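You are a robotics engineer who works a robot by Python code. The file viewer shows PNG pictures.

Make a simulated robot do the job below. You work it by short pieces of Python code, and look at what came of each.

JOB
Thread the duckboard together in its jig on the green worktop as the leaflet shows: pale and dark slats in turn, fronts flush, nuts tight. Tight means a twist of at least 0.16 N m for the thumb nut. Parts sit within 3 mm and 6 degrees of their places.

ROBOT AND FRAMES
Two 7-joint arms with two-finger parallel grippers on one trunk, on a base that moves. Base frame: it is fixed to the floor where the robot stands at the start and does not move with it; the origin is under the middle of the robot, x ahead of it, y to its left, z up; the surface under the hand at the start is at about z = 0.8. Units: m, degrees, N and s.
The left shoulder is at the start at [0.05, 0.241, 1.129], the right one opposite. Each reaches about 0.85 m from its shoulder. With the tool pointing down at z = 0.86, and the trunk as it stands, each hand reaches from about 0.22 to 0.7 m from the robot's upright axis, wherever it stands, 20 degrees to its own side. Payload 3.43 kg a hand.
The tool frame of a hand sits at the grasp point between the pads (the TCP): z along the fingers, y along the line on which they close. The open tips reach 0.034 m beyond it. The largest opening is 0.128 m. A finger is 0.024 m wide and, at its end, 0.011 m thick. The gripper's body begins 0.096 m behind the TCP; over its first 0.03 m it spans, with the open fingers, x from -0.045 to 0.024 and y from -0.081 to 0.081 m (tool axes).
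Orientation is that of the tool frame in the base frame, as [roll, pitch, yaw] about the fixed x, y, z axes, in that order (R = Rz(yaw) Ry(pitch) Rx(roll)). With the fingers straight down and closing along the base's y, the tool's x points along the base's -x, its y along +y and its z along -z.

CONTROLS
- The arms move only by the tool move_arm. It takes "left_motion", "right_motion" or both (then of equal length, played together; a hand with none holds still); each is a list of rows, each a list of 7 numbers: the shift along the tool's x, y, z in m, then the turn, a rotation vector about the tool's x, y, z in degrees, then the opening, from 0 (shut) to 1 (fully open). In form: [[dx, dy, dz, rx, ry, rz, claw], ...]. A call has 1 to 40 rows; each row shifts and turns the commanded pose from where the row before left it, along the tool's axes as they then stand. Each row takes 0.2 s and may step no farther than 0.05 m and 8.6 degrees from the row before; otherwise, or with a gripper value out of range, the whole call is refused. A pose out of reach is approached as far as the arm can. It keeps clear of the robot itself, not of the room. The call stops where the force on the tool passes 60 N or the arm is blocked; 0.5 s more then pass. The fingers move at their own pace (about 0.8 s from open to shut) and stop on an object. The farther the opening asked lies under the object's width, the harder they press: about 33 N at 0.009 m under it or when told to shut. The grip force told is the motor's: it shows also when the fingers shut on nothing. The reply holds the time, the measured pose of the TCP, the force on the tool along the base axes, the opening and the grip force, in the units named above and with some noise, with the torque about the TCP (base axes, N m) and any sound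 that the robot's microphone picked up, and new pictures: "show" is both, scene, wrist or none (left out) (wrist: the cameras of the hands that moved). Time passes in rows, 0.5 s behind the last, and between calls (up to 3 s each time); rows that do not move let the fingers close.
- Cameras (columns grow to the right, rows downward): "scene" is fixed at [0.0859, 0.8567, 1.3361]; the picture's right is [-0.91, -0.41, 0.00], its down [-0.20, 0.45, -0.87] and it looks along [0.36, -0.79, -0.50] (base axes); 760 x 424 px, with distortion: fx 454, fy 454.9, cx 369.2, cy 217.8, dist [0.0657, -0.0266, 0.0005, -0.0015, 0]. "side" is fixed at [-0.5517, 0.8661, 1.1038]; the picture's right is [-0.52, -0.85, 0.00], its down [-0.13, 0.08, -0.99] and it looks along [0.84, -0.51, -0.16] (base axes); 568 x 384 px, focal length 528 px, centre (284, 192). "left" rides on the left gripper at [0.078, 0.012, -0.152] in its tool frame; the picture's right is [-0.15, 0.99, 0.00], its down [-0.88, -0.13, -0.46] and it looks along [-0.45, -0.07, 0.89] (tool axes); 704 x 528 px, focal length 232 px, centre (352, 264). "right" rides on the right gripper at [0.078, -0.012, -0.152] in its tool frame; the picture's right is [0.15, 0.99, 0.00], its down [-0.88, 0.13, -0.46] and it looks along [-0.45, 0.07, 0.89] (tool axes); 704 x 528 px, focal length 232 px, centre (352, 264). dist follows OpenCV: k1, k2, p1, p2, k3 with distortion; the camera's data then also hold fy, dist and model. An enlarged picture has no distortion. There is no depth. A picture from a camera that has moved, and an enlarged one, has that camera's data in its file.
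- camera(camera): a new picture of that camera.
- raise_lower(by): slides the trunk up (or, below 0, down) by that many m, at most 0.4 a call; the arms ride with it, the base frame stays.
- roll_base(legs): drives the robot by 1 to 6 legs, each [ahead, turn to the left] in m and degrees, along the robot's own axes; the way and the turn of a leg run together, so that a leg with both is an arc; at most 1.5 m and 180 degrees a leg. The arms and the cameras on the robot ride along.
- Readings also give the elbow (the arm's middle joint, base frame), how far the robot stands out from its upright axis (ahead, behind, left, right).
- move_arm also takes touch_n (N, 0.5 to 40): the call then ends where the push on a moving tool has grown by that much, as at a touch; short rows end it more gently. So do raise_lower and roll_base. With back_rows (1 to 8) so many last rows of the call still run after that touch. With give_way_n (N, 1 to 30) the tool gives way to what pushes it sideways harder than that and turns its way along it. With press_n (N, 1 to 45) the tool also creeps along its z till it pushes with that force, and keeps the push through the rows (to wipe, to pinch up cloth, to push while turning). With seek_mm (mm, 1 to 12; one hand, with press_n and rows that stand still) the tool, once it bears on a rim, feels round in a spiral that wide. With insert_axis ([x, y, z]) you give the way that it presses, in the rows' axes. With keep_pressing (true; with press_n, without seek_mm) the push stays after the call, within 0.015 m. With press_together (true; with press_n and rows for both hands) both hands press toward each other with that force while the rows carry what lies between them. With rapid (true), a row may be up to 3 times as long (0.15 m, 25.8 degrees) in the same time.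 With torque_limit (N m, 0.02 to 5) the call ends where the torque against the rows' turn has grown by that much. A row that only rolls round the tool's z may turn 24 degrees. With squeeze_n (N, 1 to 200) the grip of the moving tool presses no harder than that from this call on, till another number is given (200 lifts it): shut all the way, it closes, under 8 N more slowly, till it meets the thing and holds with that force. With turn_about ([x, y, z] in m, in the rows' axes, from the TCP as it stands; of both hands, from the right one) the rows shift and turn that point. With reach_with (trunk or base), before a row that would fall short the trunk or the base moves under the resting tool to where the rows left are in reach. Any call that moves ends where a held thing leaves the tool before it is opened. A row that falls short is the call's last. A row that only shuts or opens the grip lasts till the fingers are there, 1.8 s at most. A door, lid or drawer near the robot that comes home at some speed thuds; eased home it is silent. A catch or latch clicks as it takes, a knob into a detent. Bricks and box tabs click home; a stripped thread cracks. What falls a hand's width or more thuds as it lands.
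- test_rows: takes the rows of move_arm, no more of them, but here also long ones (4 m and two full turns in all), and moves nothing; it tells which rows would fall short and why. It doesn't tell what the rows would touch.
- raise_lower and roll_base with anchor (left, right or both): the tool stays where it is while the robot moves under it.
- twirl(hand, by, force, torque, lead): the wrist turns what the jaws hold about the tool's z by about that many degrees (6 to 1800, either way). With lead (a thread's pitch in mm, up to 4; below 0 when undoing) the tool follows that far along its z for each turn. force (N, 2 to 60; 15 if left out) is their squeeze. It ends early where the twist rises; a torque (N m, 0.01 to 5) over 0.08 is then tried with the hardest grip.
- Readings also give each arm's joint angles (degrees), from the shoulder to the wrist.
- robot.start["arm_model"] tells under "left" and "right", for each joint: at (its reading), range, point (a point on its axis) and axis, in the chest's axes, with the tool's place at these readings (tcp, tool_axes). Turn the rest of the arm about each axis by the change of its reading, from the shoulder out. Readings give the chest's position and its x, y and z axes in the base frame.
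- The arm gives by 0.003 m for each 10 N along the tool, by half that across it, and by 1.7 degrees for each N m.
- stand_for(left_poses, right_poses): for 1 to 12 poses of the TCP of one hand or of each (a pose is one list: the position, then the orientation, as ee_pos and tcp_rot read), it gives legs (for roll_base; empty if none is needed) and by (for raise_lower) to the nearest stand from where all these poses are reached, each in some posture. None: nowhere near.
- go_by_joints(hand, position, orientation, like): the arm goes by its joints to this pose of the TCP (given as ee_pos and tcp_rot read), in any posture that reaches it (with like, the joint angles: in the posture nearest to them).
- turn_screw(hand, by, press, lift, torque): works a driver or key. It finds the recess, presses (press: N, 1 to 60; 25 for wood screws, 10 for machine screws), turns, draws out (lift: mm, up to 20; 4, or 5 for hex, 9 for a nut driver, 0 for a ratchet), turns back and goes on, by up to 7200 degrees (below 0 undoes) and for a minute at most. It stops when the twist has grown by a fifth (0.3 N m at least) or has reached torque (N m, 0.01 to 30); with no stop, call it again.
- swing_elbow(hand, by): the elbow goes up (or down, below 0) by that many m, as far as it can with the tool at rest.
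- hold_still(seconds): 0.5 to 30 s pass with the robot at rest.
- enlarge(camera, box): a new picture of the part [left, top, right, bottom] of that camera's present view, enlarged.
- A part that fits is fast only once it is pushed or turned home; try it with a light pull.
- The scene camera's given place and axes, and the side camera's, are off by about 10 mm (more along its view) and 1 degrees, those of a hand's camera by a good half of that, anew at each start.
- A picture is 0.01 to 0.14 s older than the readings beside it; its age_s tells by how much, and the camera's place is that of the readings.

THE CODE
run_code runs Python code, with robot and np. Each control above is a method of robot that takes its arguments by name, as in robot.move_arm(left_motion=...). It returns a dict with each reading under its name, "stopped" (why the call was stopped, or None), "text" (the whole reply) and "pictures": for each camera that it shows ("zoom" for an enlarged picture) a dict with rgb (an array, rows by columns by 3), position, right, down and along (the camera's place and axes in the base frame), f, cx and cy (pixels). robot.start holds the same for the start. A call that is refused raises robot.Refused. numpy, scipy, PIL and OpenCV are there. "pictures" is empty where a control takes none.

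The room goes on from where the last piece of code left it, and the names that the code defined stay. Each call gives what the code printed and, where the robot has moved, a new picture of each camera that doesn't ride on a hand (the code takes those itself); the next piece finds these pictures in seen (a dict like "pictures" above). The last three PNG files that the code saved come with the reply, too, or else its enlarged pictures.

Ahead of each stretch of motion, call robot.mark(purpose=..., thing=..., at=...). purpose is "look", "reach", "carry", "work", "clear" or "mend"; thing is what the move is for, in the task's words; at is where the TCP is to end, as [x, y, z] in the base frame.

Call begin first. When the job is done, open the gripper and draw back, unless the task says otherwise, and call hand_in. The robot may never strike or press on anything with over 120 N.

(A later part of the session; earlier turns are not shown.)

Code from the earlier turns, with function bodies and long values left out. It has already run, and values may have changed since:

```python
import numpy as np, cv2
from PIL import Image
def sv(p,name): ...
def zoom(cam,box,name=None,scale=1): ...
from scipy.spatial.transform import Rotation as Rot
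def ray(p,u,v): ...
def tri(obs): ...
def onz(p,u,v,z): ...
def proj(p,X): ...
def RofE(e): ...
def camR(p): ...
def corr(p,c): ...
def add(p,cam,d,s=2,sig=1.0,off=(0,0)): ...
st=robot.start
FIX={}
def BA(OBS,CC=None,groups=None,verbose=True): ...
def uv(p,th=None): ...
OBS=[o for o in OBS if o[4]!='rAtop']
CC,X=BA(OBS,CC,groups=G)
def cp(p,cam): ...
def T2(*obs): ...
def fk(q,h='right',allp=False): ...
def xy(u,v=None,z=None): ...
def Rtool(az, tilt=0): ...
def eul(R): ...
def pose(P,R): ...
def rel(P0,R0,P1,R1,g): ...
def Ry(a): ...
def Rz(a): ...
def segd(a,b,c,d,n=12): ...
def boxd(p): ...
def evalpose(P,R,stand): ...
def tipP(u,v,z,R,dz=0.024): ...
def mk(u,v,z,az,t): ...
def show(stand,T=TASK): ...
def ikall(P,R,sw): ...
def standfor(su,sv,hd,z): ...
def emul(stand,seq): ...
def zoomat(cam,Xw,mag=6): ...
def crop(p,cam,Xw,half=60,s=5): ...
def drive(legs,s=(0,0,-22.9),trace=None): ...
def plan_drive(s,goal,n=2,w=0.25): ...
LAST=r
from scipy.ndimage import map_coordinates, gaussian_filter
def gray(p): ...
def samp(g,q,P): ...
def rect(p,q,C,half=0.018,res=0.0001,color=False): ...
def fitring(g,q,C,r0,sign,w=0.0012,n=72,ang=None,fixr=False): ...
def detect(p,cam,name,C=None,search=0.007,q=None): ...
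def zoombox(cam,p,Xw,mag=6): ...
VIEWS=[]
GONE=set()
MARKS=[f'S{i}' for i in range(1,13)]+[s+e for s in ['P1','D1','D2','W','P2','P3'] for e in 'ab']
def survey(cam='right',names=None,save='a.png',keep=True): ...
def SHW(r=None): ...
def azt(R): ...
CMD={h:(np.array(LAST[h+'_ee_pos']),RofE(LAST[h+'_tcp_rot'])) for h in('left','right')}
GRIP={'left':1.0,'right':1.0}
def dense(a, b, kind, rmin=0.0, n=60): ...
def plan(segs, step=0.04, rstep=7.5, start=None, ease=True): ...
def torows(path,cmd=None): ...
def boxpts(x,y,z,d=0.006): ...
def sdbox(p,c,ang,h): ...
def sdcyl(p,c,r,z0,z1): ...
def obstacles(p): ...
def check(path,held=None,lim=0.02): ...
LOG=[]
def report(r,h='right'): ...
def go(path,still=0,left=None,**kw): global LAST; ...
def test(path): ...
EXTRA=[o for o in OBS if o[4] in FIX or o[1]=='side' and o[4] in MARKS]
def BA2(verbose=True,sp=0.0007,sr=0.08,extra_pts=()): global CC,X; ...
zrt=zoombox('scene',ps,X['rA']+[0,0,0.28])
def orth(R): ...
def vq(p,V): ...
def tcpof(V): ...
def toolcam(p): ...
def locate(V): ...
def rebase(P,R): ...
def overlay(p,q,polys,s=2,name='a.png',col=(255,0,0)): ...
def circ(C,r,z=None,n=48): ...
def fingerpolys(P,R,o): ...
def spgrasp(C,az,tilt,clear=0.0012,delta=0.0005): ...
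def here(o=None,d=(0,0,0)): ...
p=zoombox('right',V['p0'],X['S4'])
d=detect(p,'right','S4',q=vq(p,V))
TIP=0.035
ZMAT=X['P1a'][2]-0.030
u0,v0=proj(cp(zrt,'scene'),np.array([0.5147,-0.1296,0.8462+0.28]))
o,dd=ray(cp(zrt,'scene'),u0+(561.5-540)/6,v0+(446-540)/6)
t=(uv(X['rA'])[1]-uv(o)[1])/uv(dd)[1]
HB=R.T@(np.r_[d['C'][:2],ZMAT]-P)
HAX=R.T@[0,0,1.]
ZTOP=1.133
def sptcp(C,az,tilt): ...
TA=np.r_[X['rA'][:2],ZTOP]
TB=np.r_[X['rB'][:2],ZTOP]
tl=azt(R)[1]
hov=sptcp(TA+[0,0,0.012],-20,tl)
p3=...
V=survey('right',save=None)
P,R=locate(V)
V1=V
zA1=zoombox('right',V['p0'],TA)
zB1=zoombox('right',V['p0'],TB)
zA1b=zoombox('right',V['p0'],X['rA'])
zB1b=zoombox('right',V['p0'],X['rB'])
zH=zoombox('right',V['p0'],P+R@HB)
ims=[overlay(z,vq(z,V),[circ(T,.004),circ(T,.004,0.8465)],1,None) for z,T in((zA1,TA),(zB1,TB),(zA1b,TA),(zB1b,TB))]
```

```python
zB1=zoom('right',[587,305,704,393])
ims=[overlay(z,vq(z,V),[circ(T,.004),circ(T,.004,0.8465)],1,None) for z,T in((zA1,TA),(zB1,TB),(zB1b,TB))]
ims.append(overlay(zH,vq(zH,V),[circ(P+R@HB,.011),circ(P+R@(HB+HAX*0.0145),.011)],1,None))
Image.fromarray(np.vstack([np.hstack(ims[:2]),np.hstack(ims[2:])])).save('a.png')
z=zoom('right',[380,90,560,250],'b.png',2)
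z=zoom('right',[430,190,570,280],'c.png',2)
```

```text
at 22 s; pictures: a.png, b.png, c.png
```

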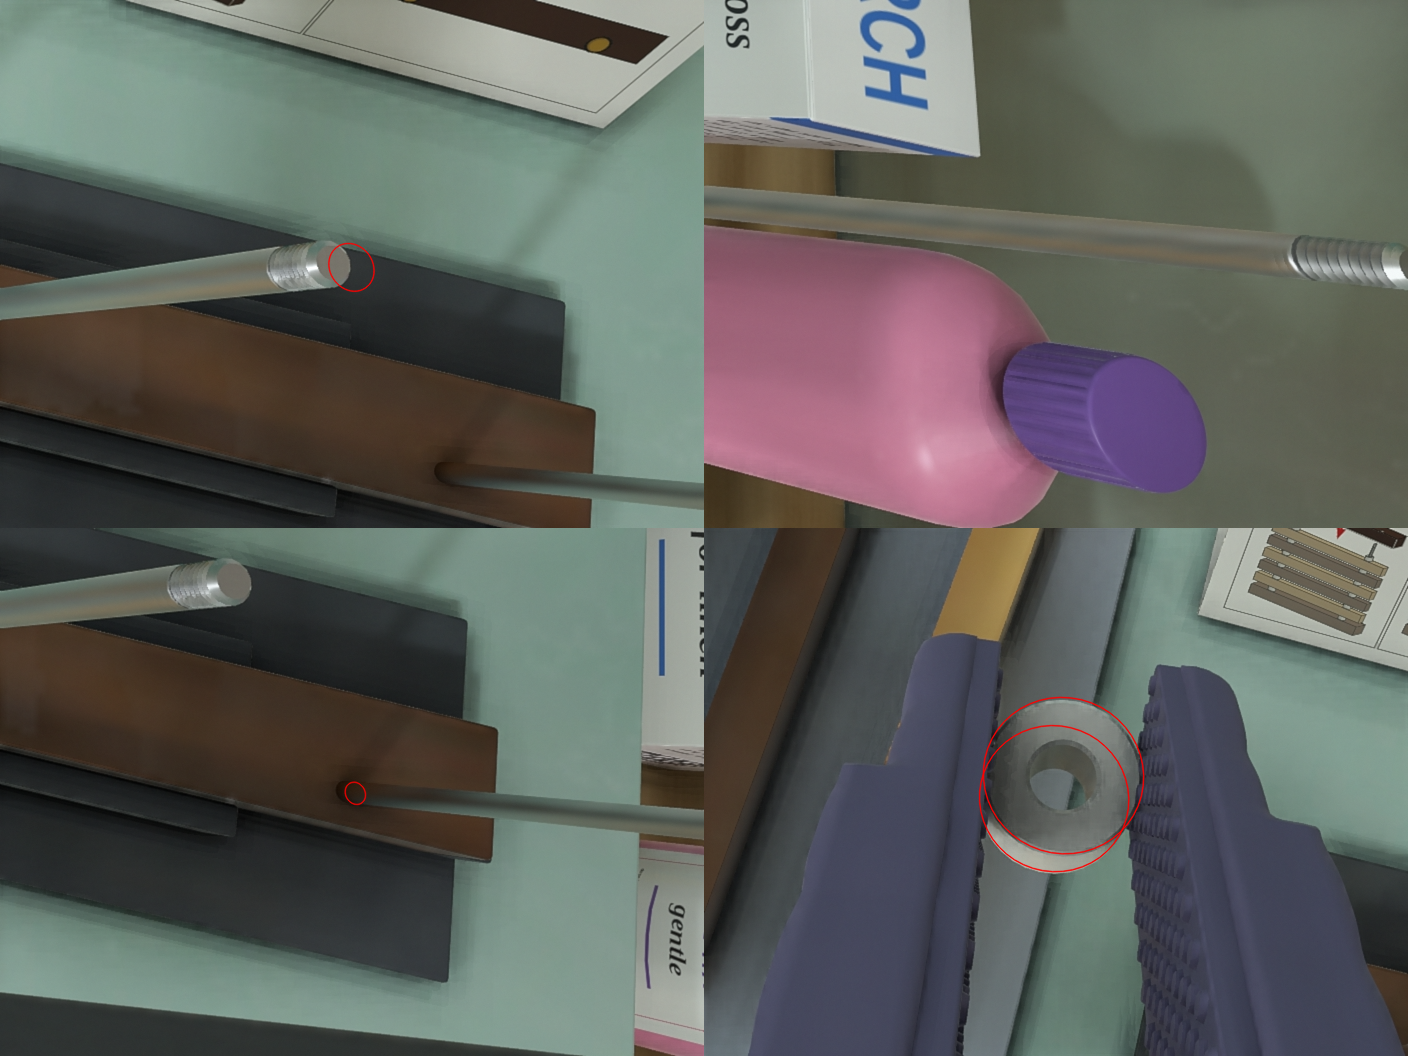

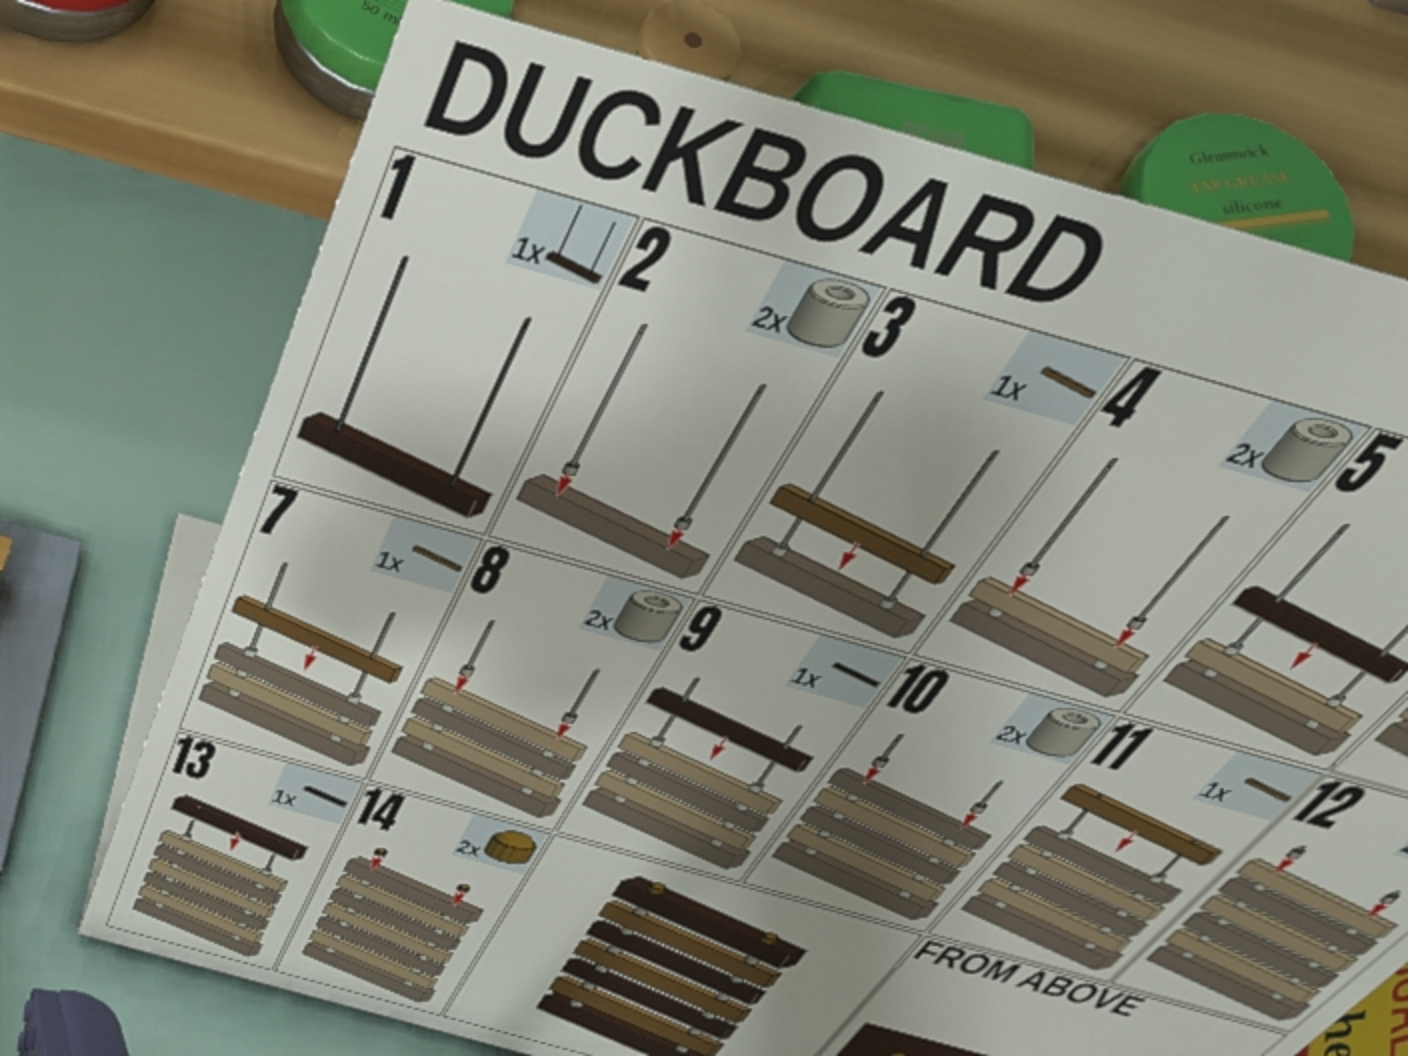

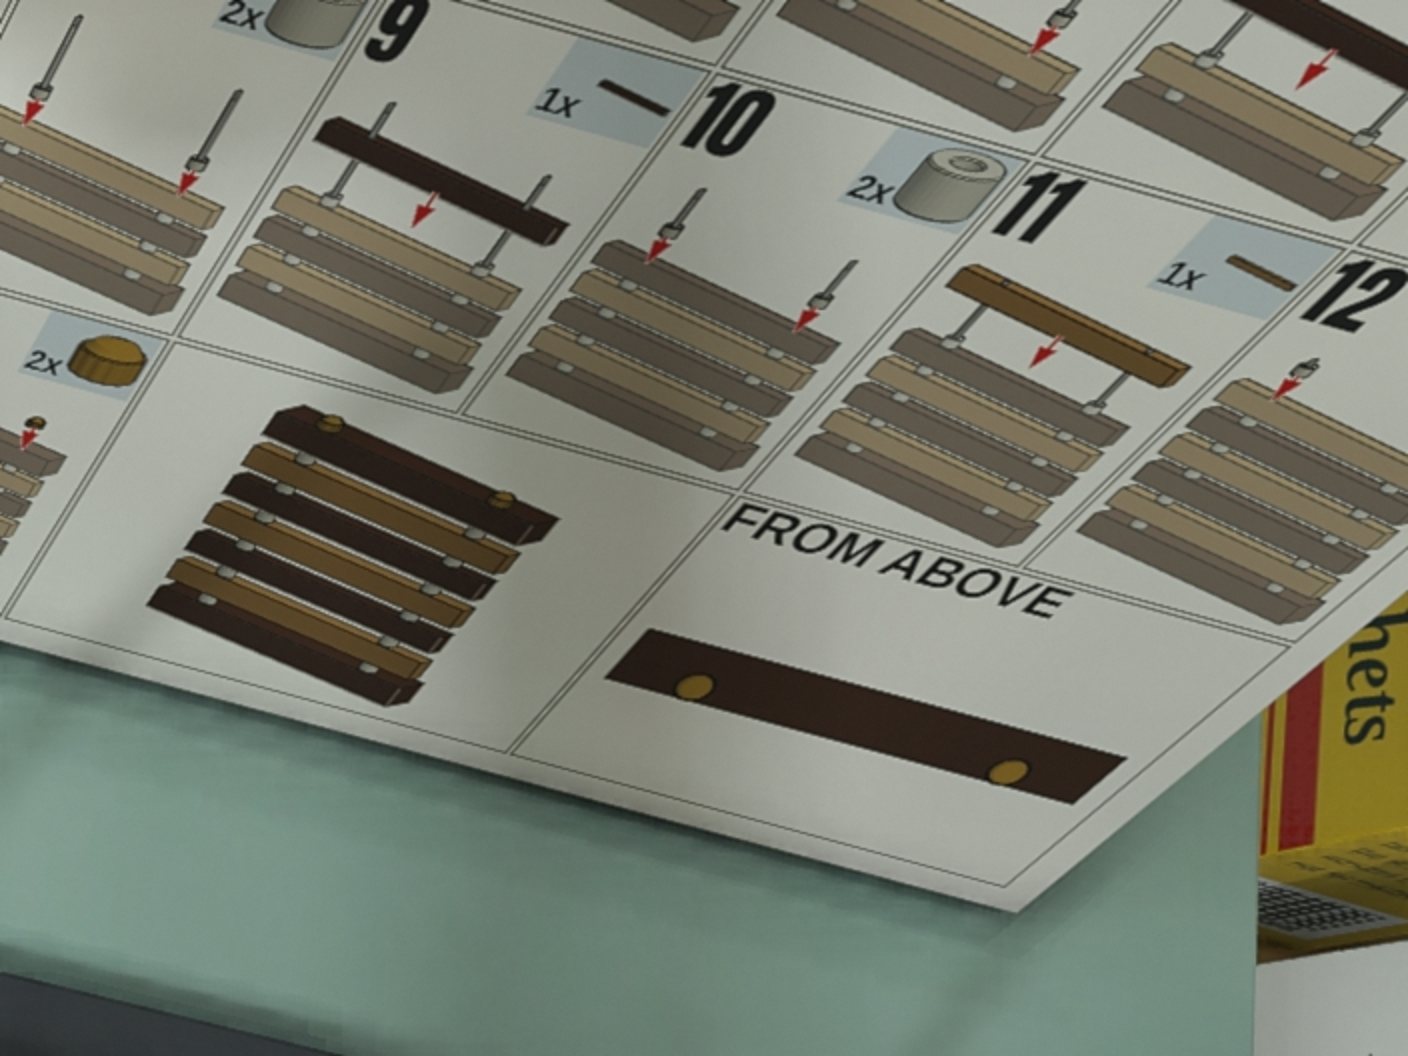

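```python
BA2(verbose=False,sp=0.0008);ZMAT=X['P1a'][2]-0.030
for n in('leafTL','leafTR','leafBR'):
    X[n],e=tri([(cp(o[0],o[1]),o[2],o[3]) for o in OBS if o[4]==n]);print(n,uv(X[n]),e)
e1=xy(0,-1,0);e2=X['leafBR']-(X['leafTL']+X['leafTR'])/2;e2-=e1*(e2@e1);LH=np.linalg.norm(e2);e2/=LH;LO=X['leafTL'].copy();print(uv(e2),LH)
def rectL(p,q,C,half,res=0.00025):
    t=np.arange(-half,half+1e-9,res);a,b=np.meshgrid(t,t)
    return samp(gaussian_filter(gray(p),0.6),q,C+a[...,None]*e1+b[...,None]*e2).astype(np.float32)
LM={};tiles=[]
for i,a in enumerate((0.04,0.15,0.26,0.37)):
    for j,b in enumerate((0.06,0.15,0.24,0.285)):
        C=LO+a*e1+b*e2;p=zoombox('right',V1['p0'],C);q=vq(p,V1);im=rectL(p,q,C,0.024)
        ev=cv2.cornerMinEigenVal(gaussian_filter(im,1.5),61,3)[44:-44,44:-44];k=np.unravel_index(ev.argmax(),ev.shape)
        C=C+(k[1]+44-96)*0.00025*e1+(k[0]+44-96)*0.00025*e2
        n=f'L{i}{j}';T=rectL(p,q,C,0.011)
        if T.std()<12: continue
        X[n]=C;LM[n]=T;V1['obs'].append((p,*proj(q,C),n));tiles.append(T)
def detectL(p,q,n,search=0.008,blur=0):
    im=rectL(p,q,X[n],0.011+search);T=LM[n]
    if blur: im=gaussian_filter(im,blur);T=gaussian_filter(T,blur)
    m=cv2.matchTemplate(im,T,cv2.TM_CCOEFF_NORMED);_,sc,_,(a,b)=cv2.minMaxLoc(m)
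    if not(0<a<m.shape[1]-1 and 0<b<m.shape[0]-1): return None,0
    y,x=np.mgrid[-1:2,-1:2];A=np.column_stack([x.ravel()**2,y.ravel()**2,(x*y).ravel(),x.ravel(),y.ravel(),np.ones(9)])
    c=np.linalg.lstsq(A,m[b-1:b+2,a-1:a+2].ravel(),rcond=None)[0];d=-np.linalg.solve([[2*c[0],c[2]],[c[2],2*c[1]]],c[3:5])
    return X[n]+((a+d[0])*0.00025-search)*e1+((b+d[1])*0.00025-search)*e2,sc
def surveyL(V,thr=0.9,verbose=True,blur=0,search=0.008):
    out=[]
    for n in LM:
        p=zoombox(V['cam'],V['p0'],X[n])
        if p is None: continue
        q=vq(p,V);C,sc=detectL(p,q,n,search,blur)
        if sc>thr: V['obs'].append((p,*proj(q,C),n));out.append((n,round(sc,2),np.round([(C-X[n])@e1*1000,(C-X[n])@e2*1000],1).tolist()))
    if verbose: print(out)
Image.fromarray(np.hstack(tiles).astype(np.uint8)).save('a.png')
surveyL(VIEWS[3],0.8,blur=1.5,search=0.012)
```

```text
scene [-10.96  12.3   -3.62] [-0.322 -0.419 -0.09 ] sd [0.87 0.59 0.47] [0.027 0.063 0.038]
side [-0.78 -2.62 -1.58] [ 0.038  0.469 -0.308] sd [2.13 1.93 1.86] [0.092 0.106 0.09 ]
left [ 4.99 -0.35 -0.5 ] [ 0.306 -0.763  0.537] sd [0.43 0.43 0.62] [0.08  0.083 0.083]
right [-0.31 -3.79  4.88] [ 0.006 -0.039 -0.198] sd [0.29 0.31 0.52] [0.049 0.043 0.071]
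z 0.821835787174148 0.8371421877827561 0.8421566909079005 sd [0.499  0.4366 0.5051]
leafTL [ 0.7468 -0.2348  1.0638] [np.float64(0.9), np.float64(0.9)]
leafTR [ 0.7371 -0.6573  1.0635] [np.float64(0.2), np.float64(0.2)]
leafBR [ 0.585  -0.6434  0.8043] [np.float64(0.8), np.float64(0.8)]
[-0.5178  0.     -0.8555] 0.30317168190386323
[('L00', 0.98, [4.5, 0.1]), ('L01', 0.98, [-0.7, 0.1]), ('L02', 0.99, [-5.5, -0.3]), ('L03', 0.95, [-6.2, -0.3]), ('L10', 0.96, [8.5, 0.2]), ('L11', 0.96, [4.0, 0.2]), ('L12', 0.99, [-0.9, 0.1]), ('L13', 0.98, [-4.0, -0.2]), ('L21', 0.97, [8.2, 0.3]), ('L22', 0.99, [2.8, 0.2]), ('L23', 0.99, [0.4, 0.1]), ('L32', 0.93, [8.3, 0.4]), ('L33', 1.0, [7.2, 0.5])]
at 22 s; pictures: a.png
```

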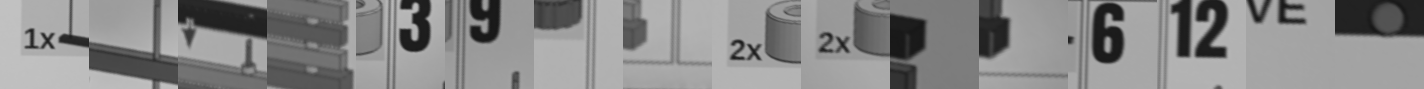

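```python
def refL():
    global e1,e2
    ok=[n for n in LM if sum(any(o[3]==n for o in V['obs']) for V in VIEWS)>1]
    BA2(verbose=False,sp=0.0008,extra_pts=ok)
    A=np.array([X[n] for n in ok]);c=A.mean(0);nrm=np.linalg.svd(A-c)[2][2];print('plane res',np.round((A-c)@nrm*1000,2))
    e1=e1-nrm*(e1@nrm);e1/=np.linalg.norm(e1);e2=e2-nrm*(e2@nrm);e2-=e1*(e2@e1);e2/=np.linalg.norm(e2)
    for p,u,v,n in V1['obs']:
        if n in LM:
            q=vq(p,V1);o,d=ray(q,u,v);C=o+d*((c-o)@nrm)/(d@nrm)
            if n not in ok: X[n]=C
            else: C=o+d*((X[n]-o)@d)
            LM[n]=rectL(p,q,C,0.011)
refL()
VIEWS[3]['obs']=[o for o in VIEWS[3]['obs'] if o[3] not in LM];surveyL(VIEWS[3],0.9,blur=1.2);refL()
def rodline(p,q,T,z0,z1,r=0.004,search=0.003,n=40):
    # lateral offset of the rod's axis from T, along unit vector m (level, across the line of sight)
    h=np.array(T[:2])-q['position'][:2];h/=np.linalg.norm(h);m=np.array([-h[1],h[0],0])
    s=np.arange(-r-search-0.001,r+search+0.001,0.00002);zz=np.linspace(z0,z1,n)
    Pp=np.r_[T[:2],0]+s[None,:,None]*m+zz[:,None,None]*np.array([0,0,1.])
    w=proj(q,Pp);H,W=p['rgb'].shape[:2];ok=((w[...,0]>1)&(w[...,0]<W-1)&(w[...,1]>1)&(w[...,1]<H-1)).all(1)
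    if ok.sum()<5: return None
    px=np.linalg.norm(w[n//2,1]-w[n//2,0]);g=0
    for c in range(3): g=g+gaussian_filter(samp(p['rgb'][...,c].astype(np.float32),q,Pp[ok]),(1.5,0.6/px),order=(0,1),mode='nearest')**2
    g=np.sqrt(g);g=np.sqrt(g).mean(0)
    D=np.linalg.norm(np.array(T[:2])-q['position'][:2]);k=int(round(r/np.sqrt(1-(r/D)**2)/0.00002))
    sc=g[:-2*k]*g[2*k:];i=sc.argmax();j=12
    a=i-j+g[max(i-j,0):i+j].argmax() if i>=j else i;b=i+2*k-j+g[i+2*k-j:i+2*k+j].argmax()
    return (s[a]+s[b])/2,m,s[b]-s[a],float(sc[i]/np.median(sc))
def showrod(name,p,q,T,z0,z1):
    o=rodline(p,q,T,z0,z1)
    if o: print(name,z0,z1,'off',round(o[0]*1000,2),'dir',uv(o[1]),'w',round(o[2]*1000,2),'q',round(o[3],1))
    return o
qs=cp(zrt,'scene')
u0,v0=334,265
TAx,e=tri([(qs,*(proj(corr(zrt,np.array([-11.06e-3,12.68e-3,-3.02e-3,*np.radians([-0.335,-0.461,-0.1])])),np.array([0.5147,-0.1296,0.8462+0.28]))+[(561.5-540)/6,(446-540)/6])),(vq(zA1,V1),334.5,265.5)]);print(uv(TAx),e)
TA=TAx.copy();TB=TA+xy(0,-0.24,0)
showrod('A scene',zrt,qs,TA,1.09,1.115)
showrod('A hand',zA1,vq(zA1,V1),TA,1.07,1.115);showrod('A hand',zA1,vq(zA1,V1),TA,1.0,1.06)
showrod('B hand',zB1,vq(zB1,V1),TB,1.07,1.115);showrod('B hand',zB1b,vq(zB1b,V1),TB,0.87,0.93)
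ps=robot.camera(camera='scene')['pictures']['scene']
zz=zoombox('scene',ps,np.r_[TA[:2],0.88]);showrod('A scene',zz,cp(zz,'scene'),TA,0.852,0.875)
print('B base',uv(onz(vq(zB1b,V1),347.5,263.5,0.847)))
Image.fromarray(np.hstack([cv2.resize(zA1['rgb'][205:325,260:380].astype(np.uint8),None,fx=6,fy=6,interpolation=cv2.INTER_CUBIC),cv2.resize(zB1['rgb'][205:325,584:704].astype(np.uint8),None,fx=6,fy=6,interpolation=cv2.INTER_CUBIC)])).save('a.png')
```

```text
scene [-10.94  12.33  -3.62] [-0.32  -0.421 -0.091] sd [0.84 0.58 0.46] [0.025 0.061 0.038]
side [-0.78 -2.62 -1.59] [ 0.038  0.468 -0.308] sd [2.12 1.93 1.86] [0.092 0.106 0.09 ]
left [ 5.   -0.35 -0.5 ] [ 0.307 -0.763  0.536] sd [0.43 0.43 0.62] [0.08  0.083 0.083]
right [-0.31 -3.78  4.88] [ 0.009 -0.04  -0.199] sd [0.29 0.3  0.52] [0.047 0.043 0.071]
z 0.8218347983990788 0.8371420070591373 0.8421542659383103 sd [0.4968 0.435  0.5034]
plane res [-0.02  0.11 -0.11  0.13  0.08 -0.04 -0.04 -0.01 -0.11 -0.17 -0.01  0.09  0.09]
[('L00', 0.98, [-0.1, -0.1]), ('L01', 0.99, [-0.3, -0.0]), ('L02', 0.99, [0.0, -0.0]), ('L03', 0.97, [-0.3, -0.0]), ('L10', 0.97, [-0.4, -0.0]), ('L11', 0.97, [0.1, 0.0]), ('L12', 0.99, [-0.1, 0.1]), ('L13', 0.99, [0.0, 0.0]), ('L20', 0.97, [-0.4, 0.0]), ('L21', 0.97, [-0.1, 0.0]), ('L22', 1.0, [0.1, -0.0]), ('L23', 0.99, [-0.0, 0.1]), ('L30', 0.96, [-0.7, 0.1]), ('L31', 0.96, [-0.3, 0.1]), ('L32', 0.94, [-0.5, 0.0]), ('L33', 1.0, [-0.5, 0.1])]
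scene [-10.91  12.4   -3.58] [-0.315 -0.423 -0.09 ] sd [0.84 0.57 0.46] [0.025 0.061 0.038]
side [-0.81 -2.61 -1.59] [ 0.039  0.47  -0.308] sd [2.12 1.93 1.86] [0.092 0.106 0.09 ]
left [ 5.01 -0.35 -0.5 ] [ 0.306 -0.766  0.536] sd [0.43 0.43 0.62] [0.08  0.083 0.083]
right [-0.3  -3.78  4.87] [ 0.008 -0.042 -0.198] sd [0.29 0.3  0.52] [0.047 0.042 0.071]
z 0.8218378841798688 0.8371439973111711 0.8421541545847124 sd [0.4971 0.4326 0.5034]
plane res [ 0.02  0.02 -0.07 -0.02  0.03  0.08 -0.08  0.03  0.   -0.02  0.01  0.05 -0.11  0.04  0.04 -0.01]
[ 0.4215 -0.3194  1.1328] [np.float64(0.0), np.float64(0.0)]
A scene 1.09 1.115 off 0.34 dir [ 1.     -0.0016  0.    ] w 8.08 q 37.6
A hand 1.07 1.115 off 0.39 dir [0.9421 0.3353 0.    ] w 8.14 q 37.7
A hand 1.0 1.06 off 0.41 dir [0.9421 0.3353 0.    ] w 8.14 q 47.2
B hand 1.07 1.115 off -0.35 dir [0.991 0.134 0.   ] w 8.02 q 15.8
B hand 0.87 0.93 off -0.34 dir [0.991 0.134 0.   ] w 7.96 q 12.9
A scene 0.852 0.875 off 0.34 dir [ 1.     -0.0016  0.    ] w 8.0 q 27.4
B base [ 0.4213 -0.5591  0.847 ]
at 22 s; pictures: a.png
```

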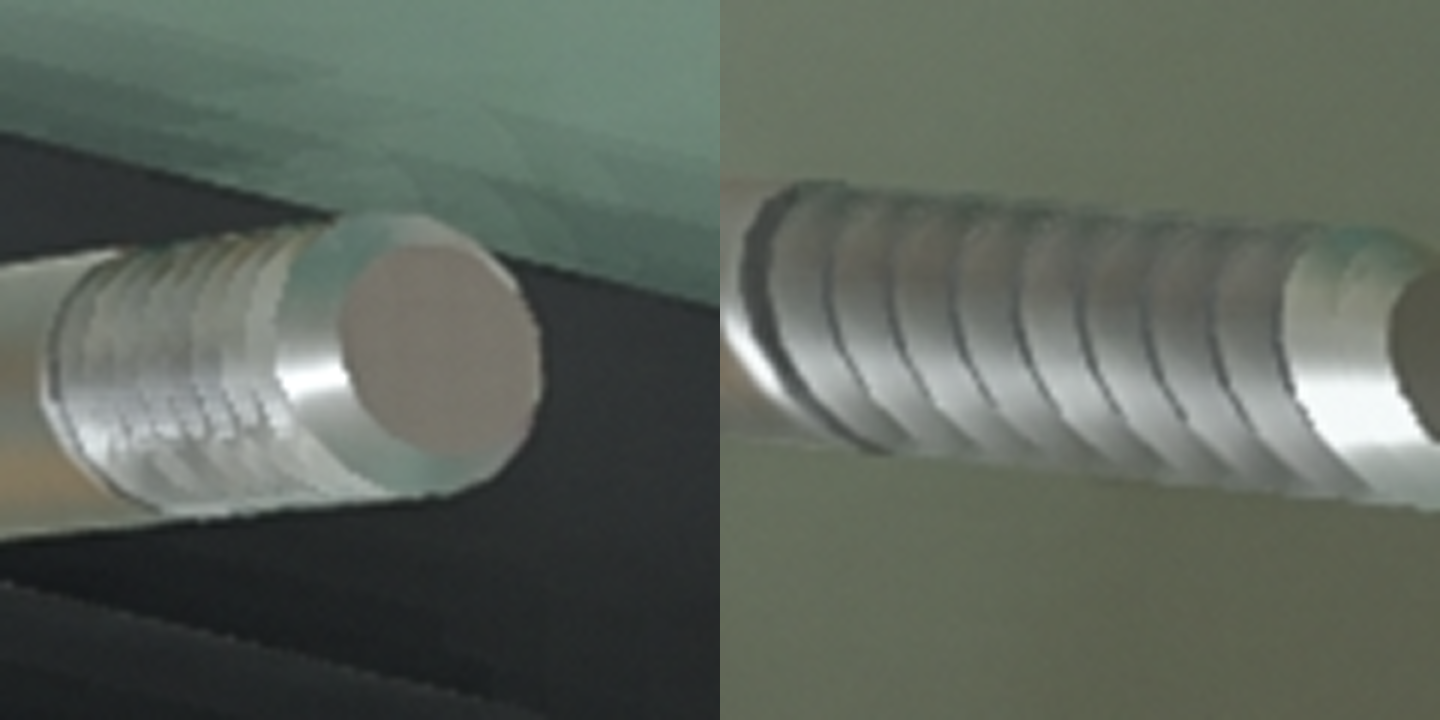

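```python
TA=xy(0.42184,-0.3192,1.1328);TB=xy(0.4211,-0.5592,1.1328);X['rA']=np.r_[TA[:2],0.847];X['rB']=np.r_[TB[:2],0.847];ZTOP=1.1328
ZMAT=X['P1a'][2]-0.030
Pp,Rp=tcpof(VIEWS[8]);pp=[z for z in [p] ][0]
def spin(V,z,C0):
    P,R=tcpof(V);d=detect(z,'right','S',C=C0,q=vq(z,V),search=0.004)
    return d
# in-hand place from the present picture, depth from the grasp
def inhand(z,HB,HAX,H=0.0147):
    q=toolcam(z);a=HAX/np.linalg.norm(HAX);ex=np.cross([0,1.,0],a);ex/=np.linalg.norm(ex);B=np.column_stack([ex,np.cross(a,ex),a])
    q2=dict(q);q2['position']=B.T@(q['position']-HB);q2['right'],q2['down'],q2['along']=(B.T@camR(q)).T
    g=np.asarray(z['rgb']).astype(np.float32)
    def score(c):
        s=0
        for r,zz,an in((0.005,0.015,np.linspace(0,2*np.pi,48)),(0.011,0.0145,np.linspace(-1,1,20)+np.pi*(q2['position'][0]>0)),(0.011,0.0005,np.linspace(-1,1,20)+np.pi*(q2['position'][0]<0))):
            f=lambda rr:np.column_stack([c[0]+rr*np.cos(an),c[1]+rr*np.sin(an),np.full(len(an),zz)])
            d=np.sqrt(sum((samp(g[...,k],q2,f(r+0.00012))-samp(g[...,k],q2,f(r-0.00012)))**2 for k in range(3)));s+=np.sqrt(d).mean()
        return s
    t=np.arange(-0.0012,0.00121,0.0001);S=np.array([[score((a_,b_)) for b_ in t] for a_ in t]);S=gaussian_filter(S,0.7);i,j=np.unravel_index(S.argmax(),S.shape)
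    print('in-hand shift',round(t[i]*1000,2),round(t[j]*1000,2),'score',round(S.max()/np.median(S),2))
    return HB+B@[t[i],t[j],0]
HB=inhand(zH,HB,HAX)
P,R=tcpof(V1);rebase(P,R)
hov=sptcp(TA+[0,0,0.006],-20,tl)
p4=plan([(hov+[0,0,0.018],-20,tl,None,'arc'),(hov,-20,tl,None,'lin',0,0.5)]);check(p4)
r=go(p4)
def fix(save=None):
    V=dict(cam='right',p0=robot.camera(camera='right')['pictures']['right'],obs=[])
    surveyL(V,0.93,False,search=0.005)
    for n in MARKS:
        if n[0]=='S' or n[:-1] in GONE: continue
        p=zoombox('right',V['p0'],X[n])
        if p is None: continue
        d=detect(p,'right',n,search=0.005)
        if d['sc']>0.7 and d['ok']>0.85 and 0.0046<d['r']<0.005: V['obs'].append((p,*proj(d['q'],d['C']),n))
    P,R=locate(V);return V,P,R
def spcheck(V,P,R,T,name='a.png'):
    global HB
    zH=zoombox('right',V['p0'],P+R@HB);HB=inhand(zH,HB,HAX);C=P+R@HB
    print('spacer - tip mm',np.round(uv(C-T)*1000,2),'axis',np.round(np.degrees(uv(R@HAX)[:2]),2))
    showrod('rod',zH,vq(zH,V),T,1.0,1.08)
    ps=robot.camera(camera='scene')['pictures']['scene'];zs=zoombox('scene',ps,T)
    pl=[circ(C,.011,C[2]+0.0005),circ(C+R@HAX*0.0145,.011),circ(T,.0027)]
    a=overlay(zH,vq(zH,V),pl+[circ(C+R@HAX*0.015,.005),circ(T,.004,T[2]-0.002)],2,None);b=overlay(zs,cp(zs,'scene'),pl,5,None)
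    u,v=(proj(vq(zH,V),C)*2).astype(int);a=a[max(v-350,0):,max(u-350,0):][:700,:700];u,v=(proj(cp(zs,'scene'),C)*5).astype(int);b=b[max(v-350,0):,max(u-350,0):][:700,:700]
    im=np.zeros((700,1400,3),np.uint8);im[:a.shape[0],:a.shape[1]]=a;im[:b.shape[0],700:700+b.shape[1]]=b;Image.fromarray(im).save(name)
    return C
V,P,R=fix();V2=V;rebase(P,R);C=spcheck(V,P,R,TA);sv(V['p0'],'b.png')
```

```text
in-hand shift 0.3 0.0 score 2.34
rebase [-0.44 -0.61 -1.39] [ 0.33 -0.17  0.09]
rows 6 near: {'rA': (9.6, 5)}
t 23.6 stop None | tcp [ 0.4055 -0.3149  1.1764] err mm [-3.5 -0.1  2.2] rot [-0.36  0.14 -0.32] F [-0.2 -0.4  0.4] M [ 0.   -0.02  0.03] open 0.02 32.8
   q [101.7, 107.0, -66.9, 122.6, -95.2, 87.0, 30.1] elbow [ 0.0156 -0.3101  1.1995] chest z 1.2094
   TEXT ["right joints allow a turn about the tool's z of: [140.0, -200.0]"]
locate n 26 [-0.32  0.8   0.05] [-0.003  0.097 -0.004] rms 0.2
rebase [-2.25 -0.23  1.84] [-0.42  0.08 -0.35]
in-hand shift 0.0 0.0 score 2.26
spacer - tip mm [-2.33 -0.56  7.85] axis [0.12 0.51]
rod 1.0 1.08 off 0.19 dir [0.5735 0.8192 0.    ] w 8.1 q 9.1
at 24 s; pictures: scene, side, a.png, b.png
```

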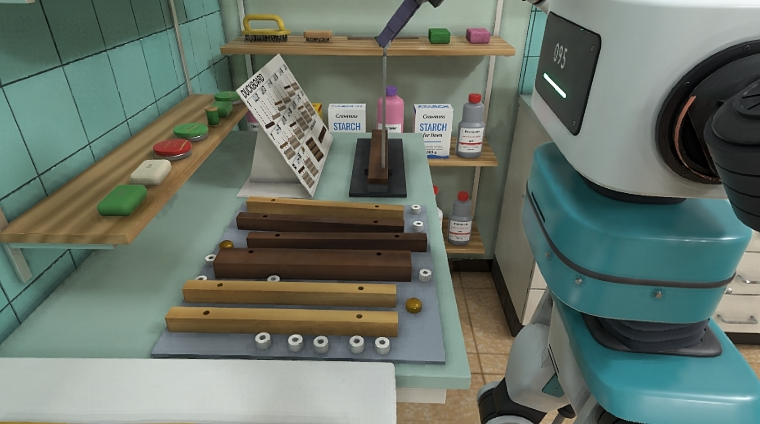

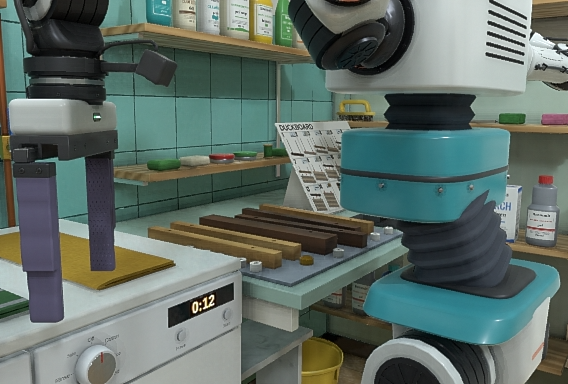

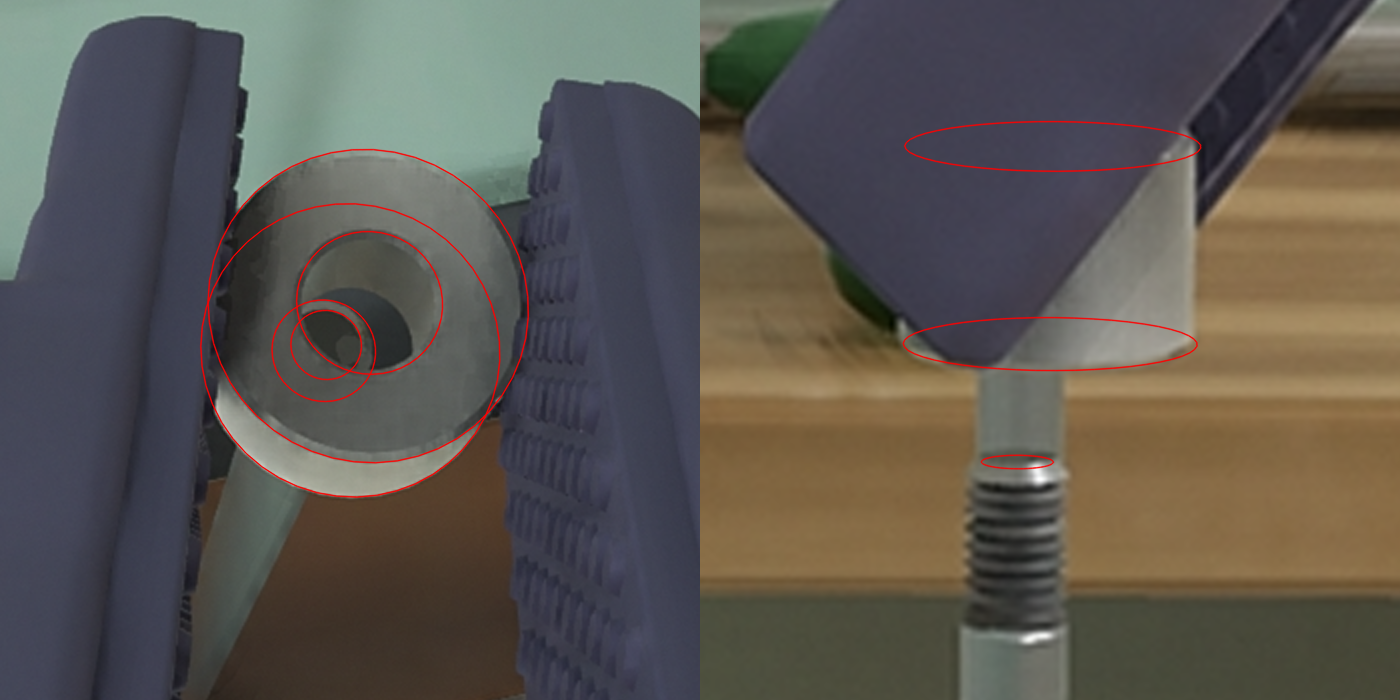

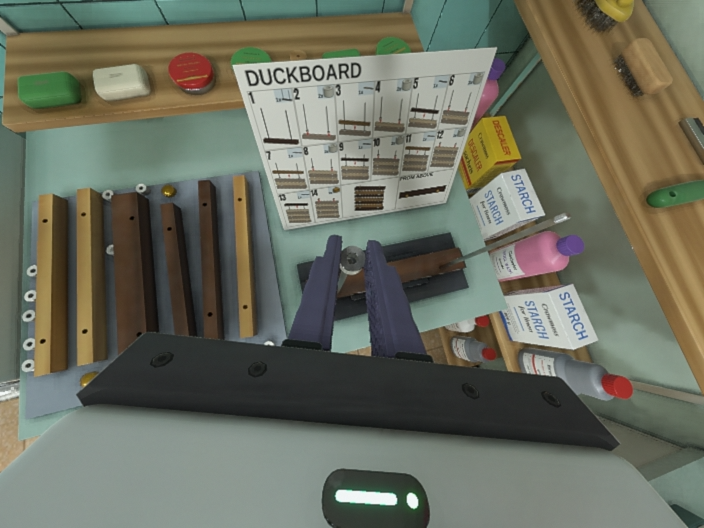

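```python
def upright(R,HAX):
    # least turn that sets the held axis plumb
    a=R@HAX;k=np.cross(a,[0,0,1.]);return Rot.from_rotvec(k).as_matrix()@R
def gopose(poses,o=None,**kw):
    global LAST
    P,R=CMD['right'];rows=[]
    for i,(P1,R1) in enumerate(poses):
        g=GRIP['right'] if o is None else float(np.clip((o[i] if np.ndim(o) else o)/0.128,0,1))
        rows.append(rel(P,R,P1,R1,g));P,R=np.array(P1),R1
    r=robot.move_arm(right_motion=rows,**kw);LAST=r
    CMD['right']=(P,R);GRIP['right']=rows[-1][6];LOG.append(((P,R),r));report(r)
    return r
Ru=upright(R,HAX)
def at(T,dz,R_=None):
    R_=Ru if R_ is None else R_
    return (np.array(T)+[0,0,dz]-R_@HB,R_)
r=gopose([at(TA,0.004),at(TA,0.0015)])
V,P,R=fix();rebase(P,R);C=spcheck(V,P,R,TA)
```

```text
t 24.3 stop None | tcp [ 0.4091 -0.3149  1.1702] err mm [ 0.1 -0.2  0.5] rot [ 0.06  0.21 -0.09] F [0.1 0.2 0.1] M [0.   0.01 0.01] open 0.02 32.8
   q [101.2, 107.2, -67.9, 122.7, -95.4, 85.6, 30.5] elbow [ 0.0127 -0.3104  1.2003] chest z 1.2094
   TEXT ["right joints allow a turn about the tool's z of: [140.0, -200.0]"]
locate n 26 [1.69 1.04 1.28] [ 0.022 -0.098 -0.022] rms 0.27
rebase [ 0.5   0.74 -0.16] [0.   0.13 0.02]
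in-hand shift 0.0 0.0 score 2.3
spacer - tip mm [0.41 0.75 1.31] axis [ 0.13 -0.  ]
rod 1.0 1.08 off 0.17 dir [0.5944 0.8042 0.    ] w 8.06 q 14.3
at 24 s; pictures: scene, side, a.png
```

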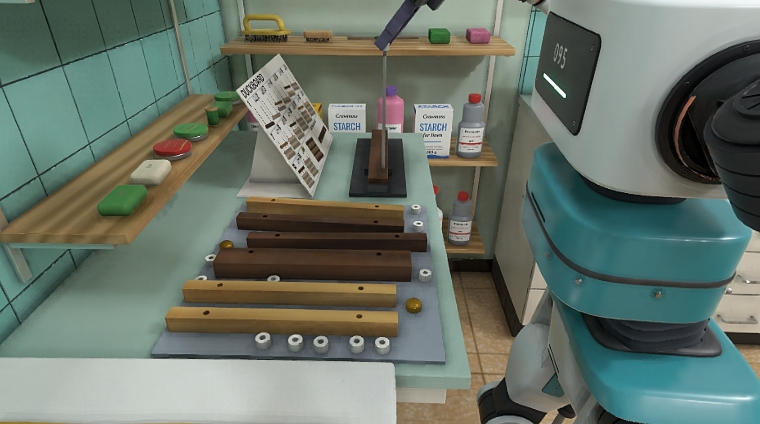

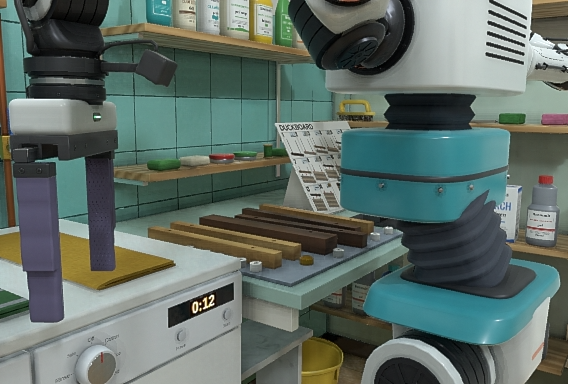

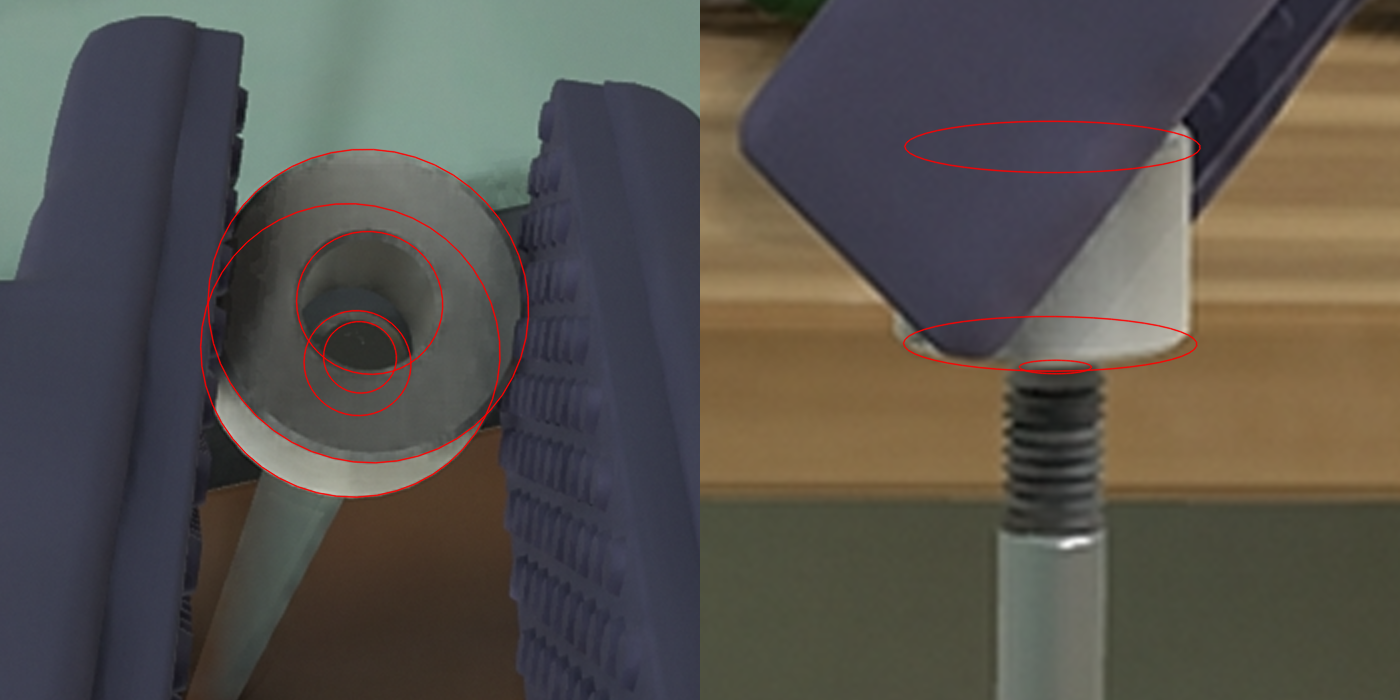

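```python
r=robot.hold_still(seconds=0.5);report(r)
V,P,R=fix();rebase(P,R);C=spcheck(V,P,R,TA)
print(V['p0']['age_s'],robot.camera(camera='scene')['pictures']['scene']['age_s'])
```

```text
t 24.8 stop None | tcp [ 0.4091 -0.3149  1.1703] err mm [-0.4 -0.9  0.8] rot [ 0.05  0.07 -0.11] F [1.2 0.7 0.3] M [ 0.01 -0.01  0.  ] open 0.02 32.8
   q [101.2, 107.2, -67.9, 122.7, -95.3, 85.6, 30.5] elbow [ 0.0127 -0.3104  1.2003] chest z 1.2094
locate n 26 [1.61 1.03 1.37] [ 0.02  -0.102 -0.03 ] rms 0.25
rebase [-0.04 -0.    0.08] [0.01 0.01 0.01]
in-hand shift 0.0 0.0 score 2.29
spacer - tip mm [0.37 0.75 1.39] axis [ 0.15 -0.01]
rod 1.0 1.08 off 0.19 dir [0.5939 0.8046 0.    ] w 8.1 q 13.8
0.048 0.107
at 25 s; pictures: scene, side, a.png
```

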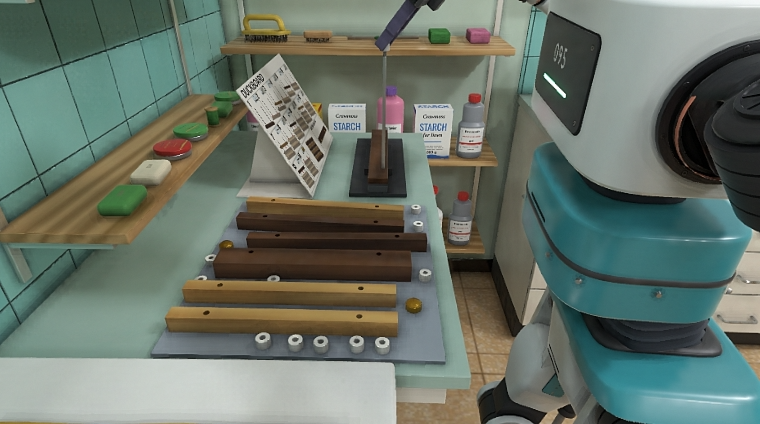

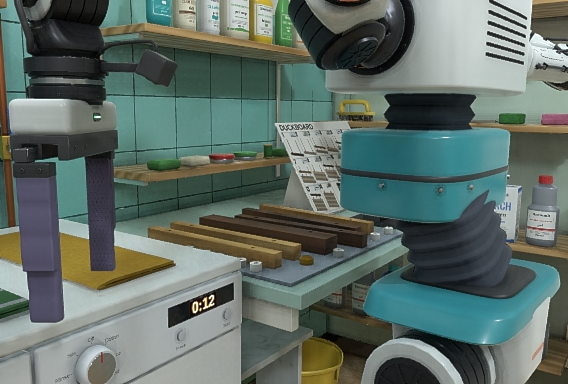

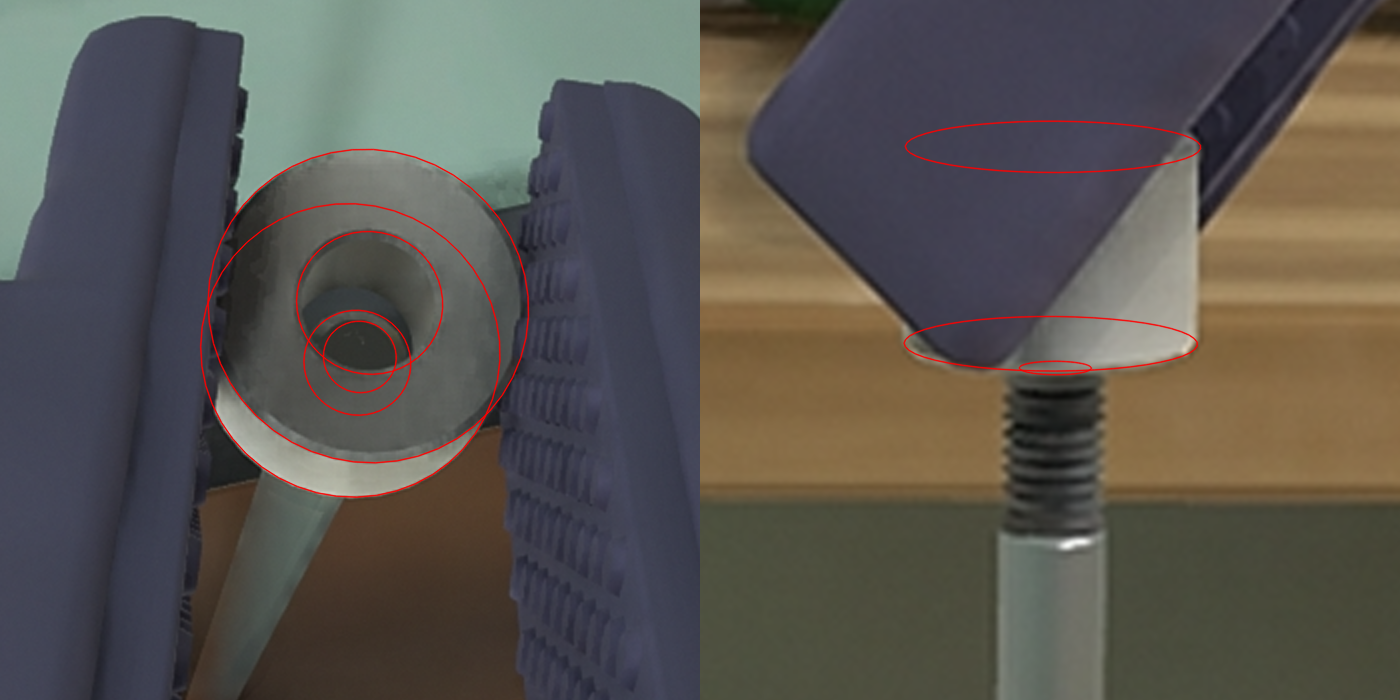

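```python
VIEWS.append(V2);TA=TA+xy(0.0,0.0002,0);TB=TB+xy(0,0.0002,0)
Ru=upright(R,HAX)
r=gopose([at(TA,-0.001),at(TA,-0.005),at(TA,-0.010),at(TA,-0.016),at(TA,-0.022)],touch_n=5)
V,P,R=fix();rebase(P,R);C=spcheck(V,P,R,TA)
```

```text
t 26.4 stop None | tcp [ 0.4085 -0.3146  1.1438] err mm [-0.5 -0.1 -2.4] rot [ 0.06  0.21 -0.12] F [ 0.2 -1.2  0.4] M [-0.01 -0.02 -0.03] open 0.02 33.1
   q [103.2, 110.0, -74.8, 125.4, -98.0, 81.2, 30.8] elbow [ 0.0009 -0.3073  1.1983] chest z 1.2112
   TEXT ["right joints allow a turn about the tool's z of: [140.0, -200.0]"]
locate n 27 [0.32 0.45 0.95] [ 0.006 -0.079 -0.026] rms 0.25
rebase [-0.02  0.82 -1.77] [-0.02  0.14  0.02]
in-hand shift 0.1 0.0 score 2.15
spacer - tip mm [ -0.2    0.85 -23.8 ] axis [0.14 0.02]
rod 1.0 1.08 off 0.03 dir [0.5909 0.8068 0.    ] w 8.06 q 6.3
at 26 s; pictures: scene, side, a.png
```

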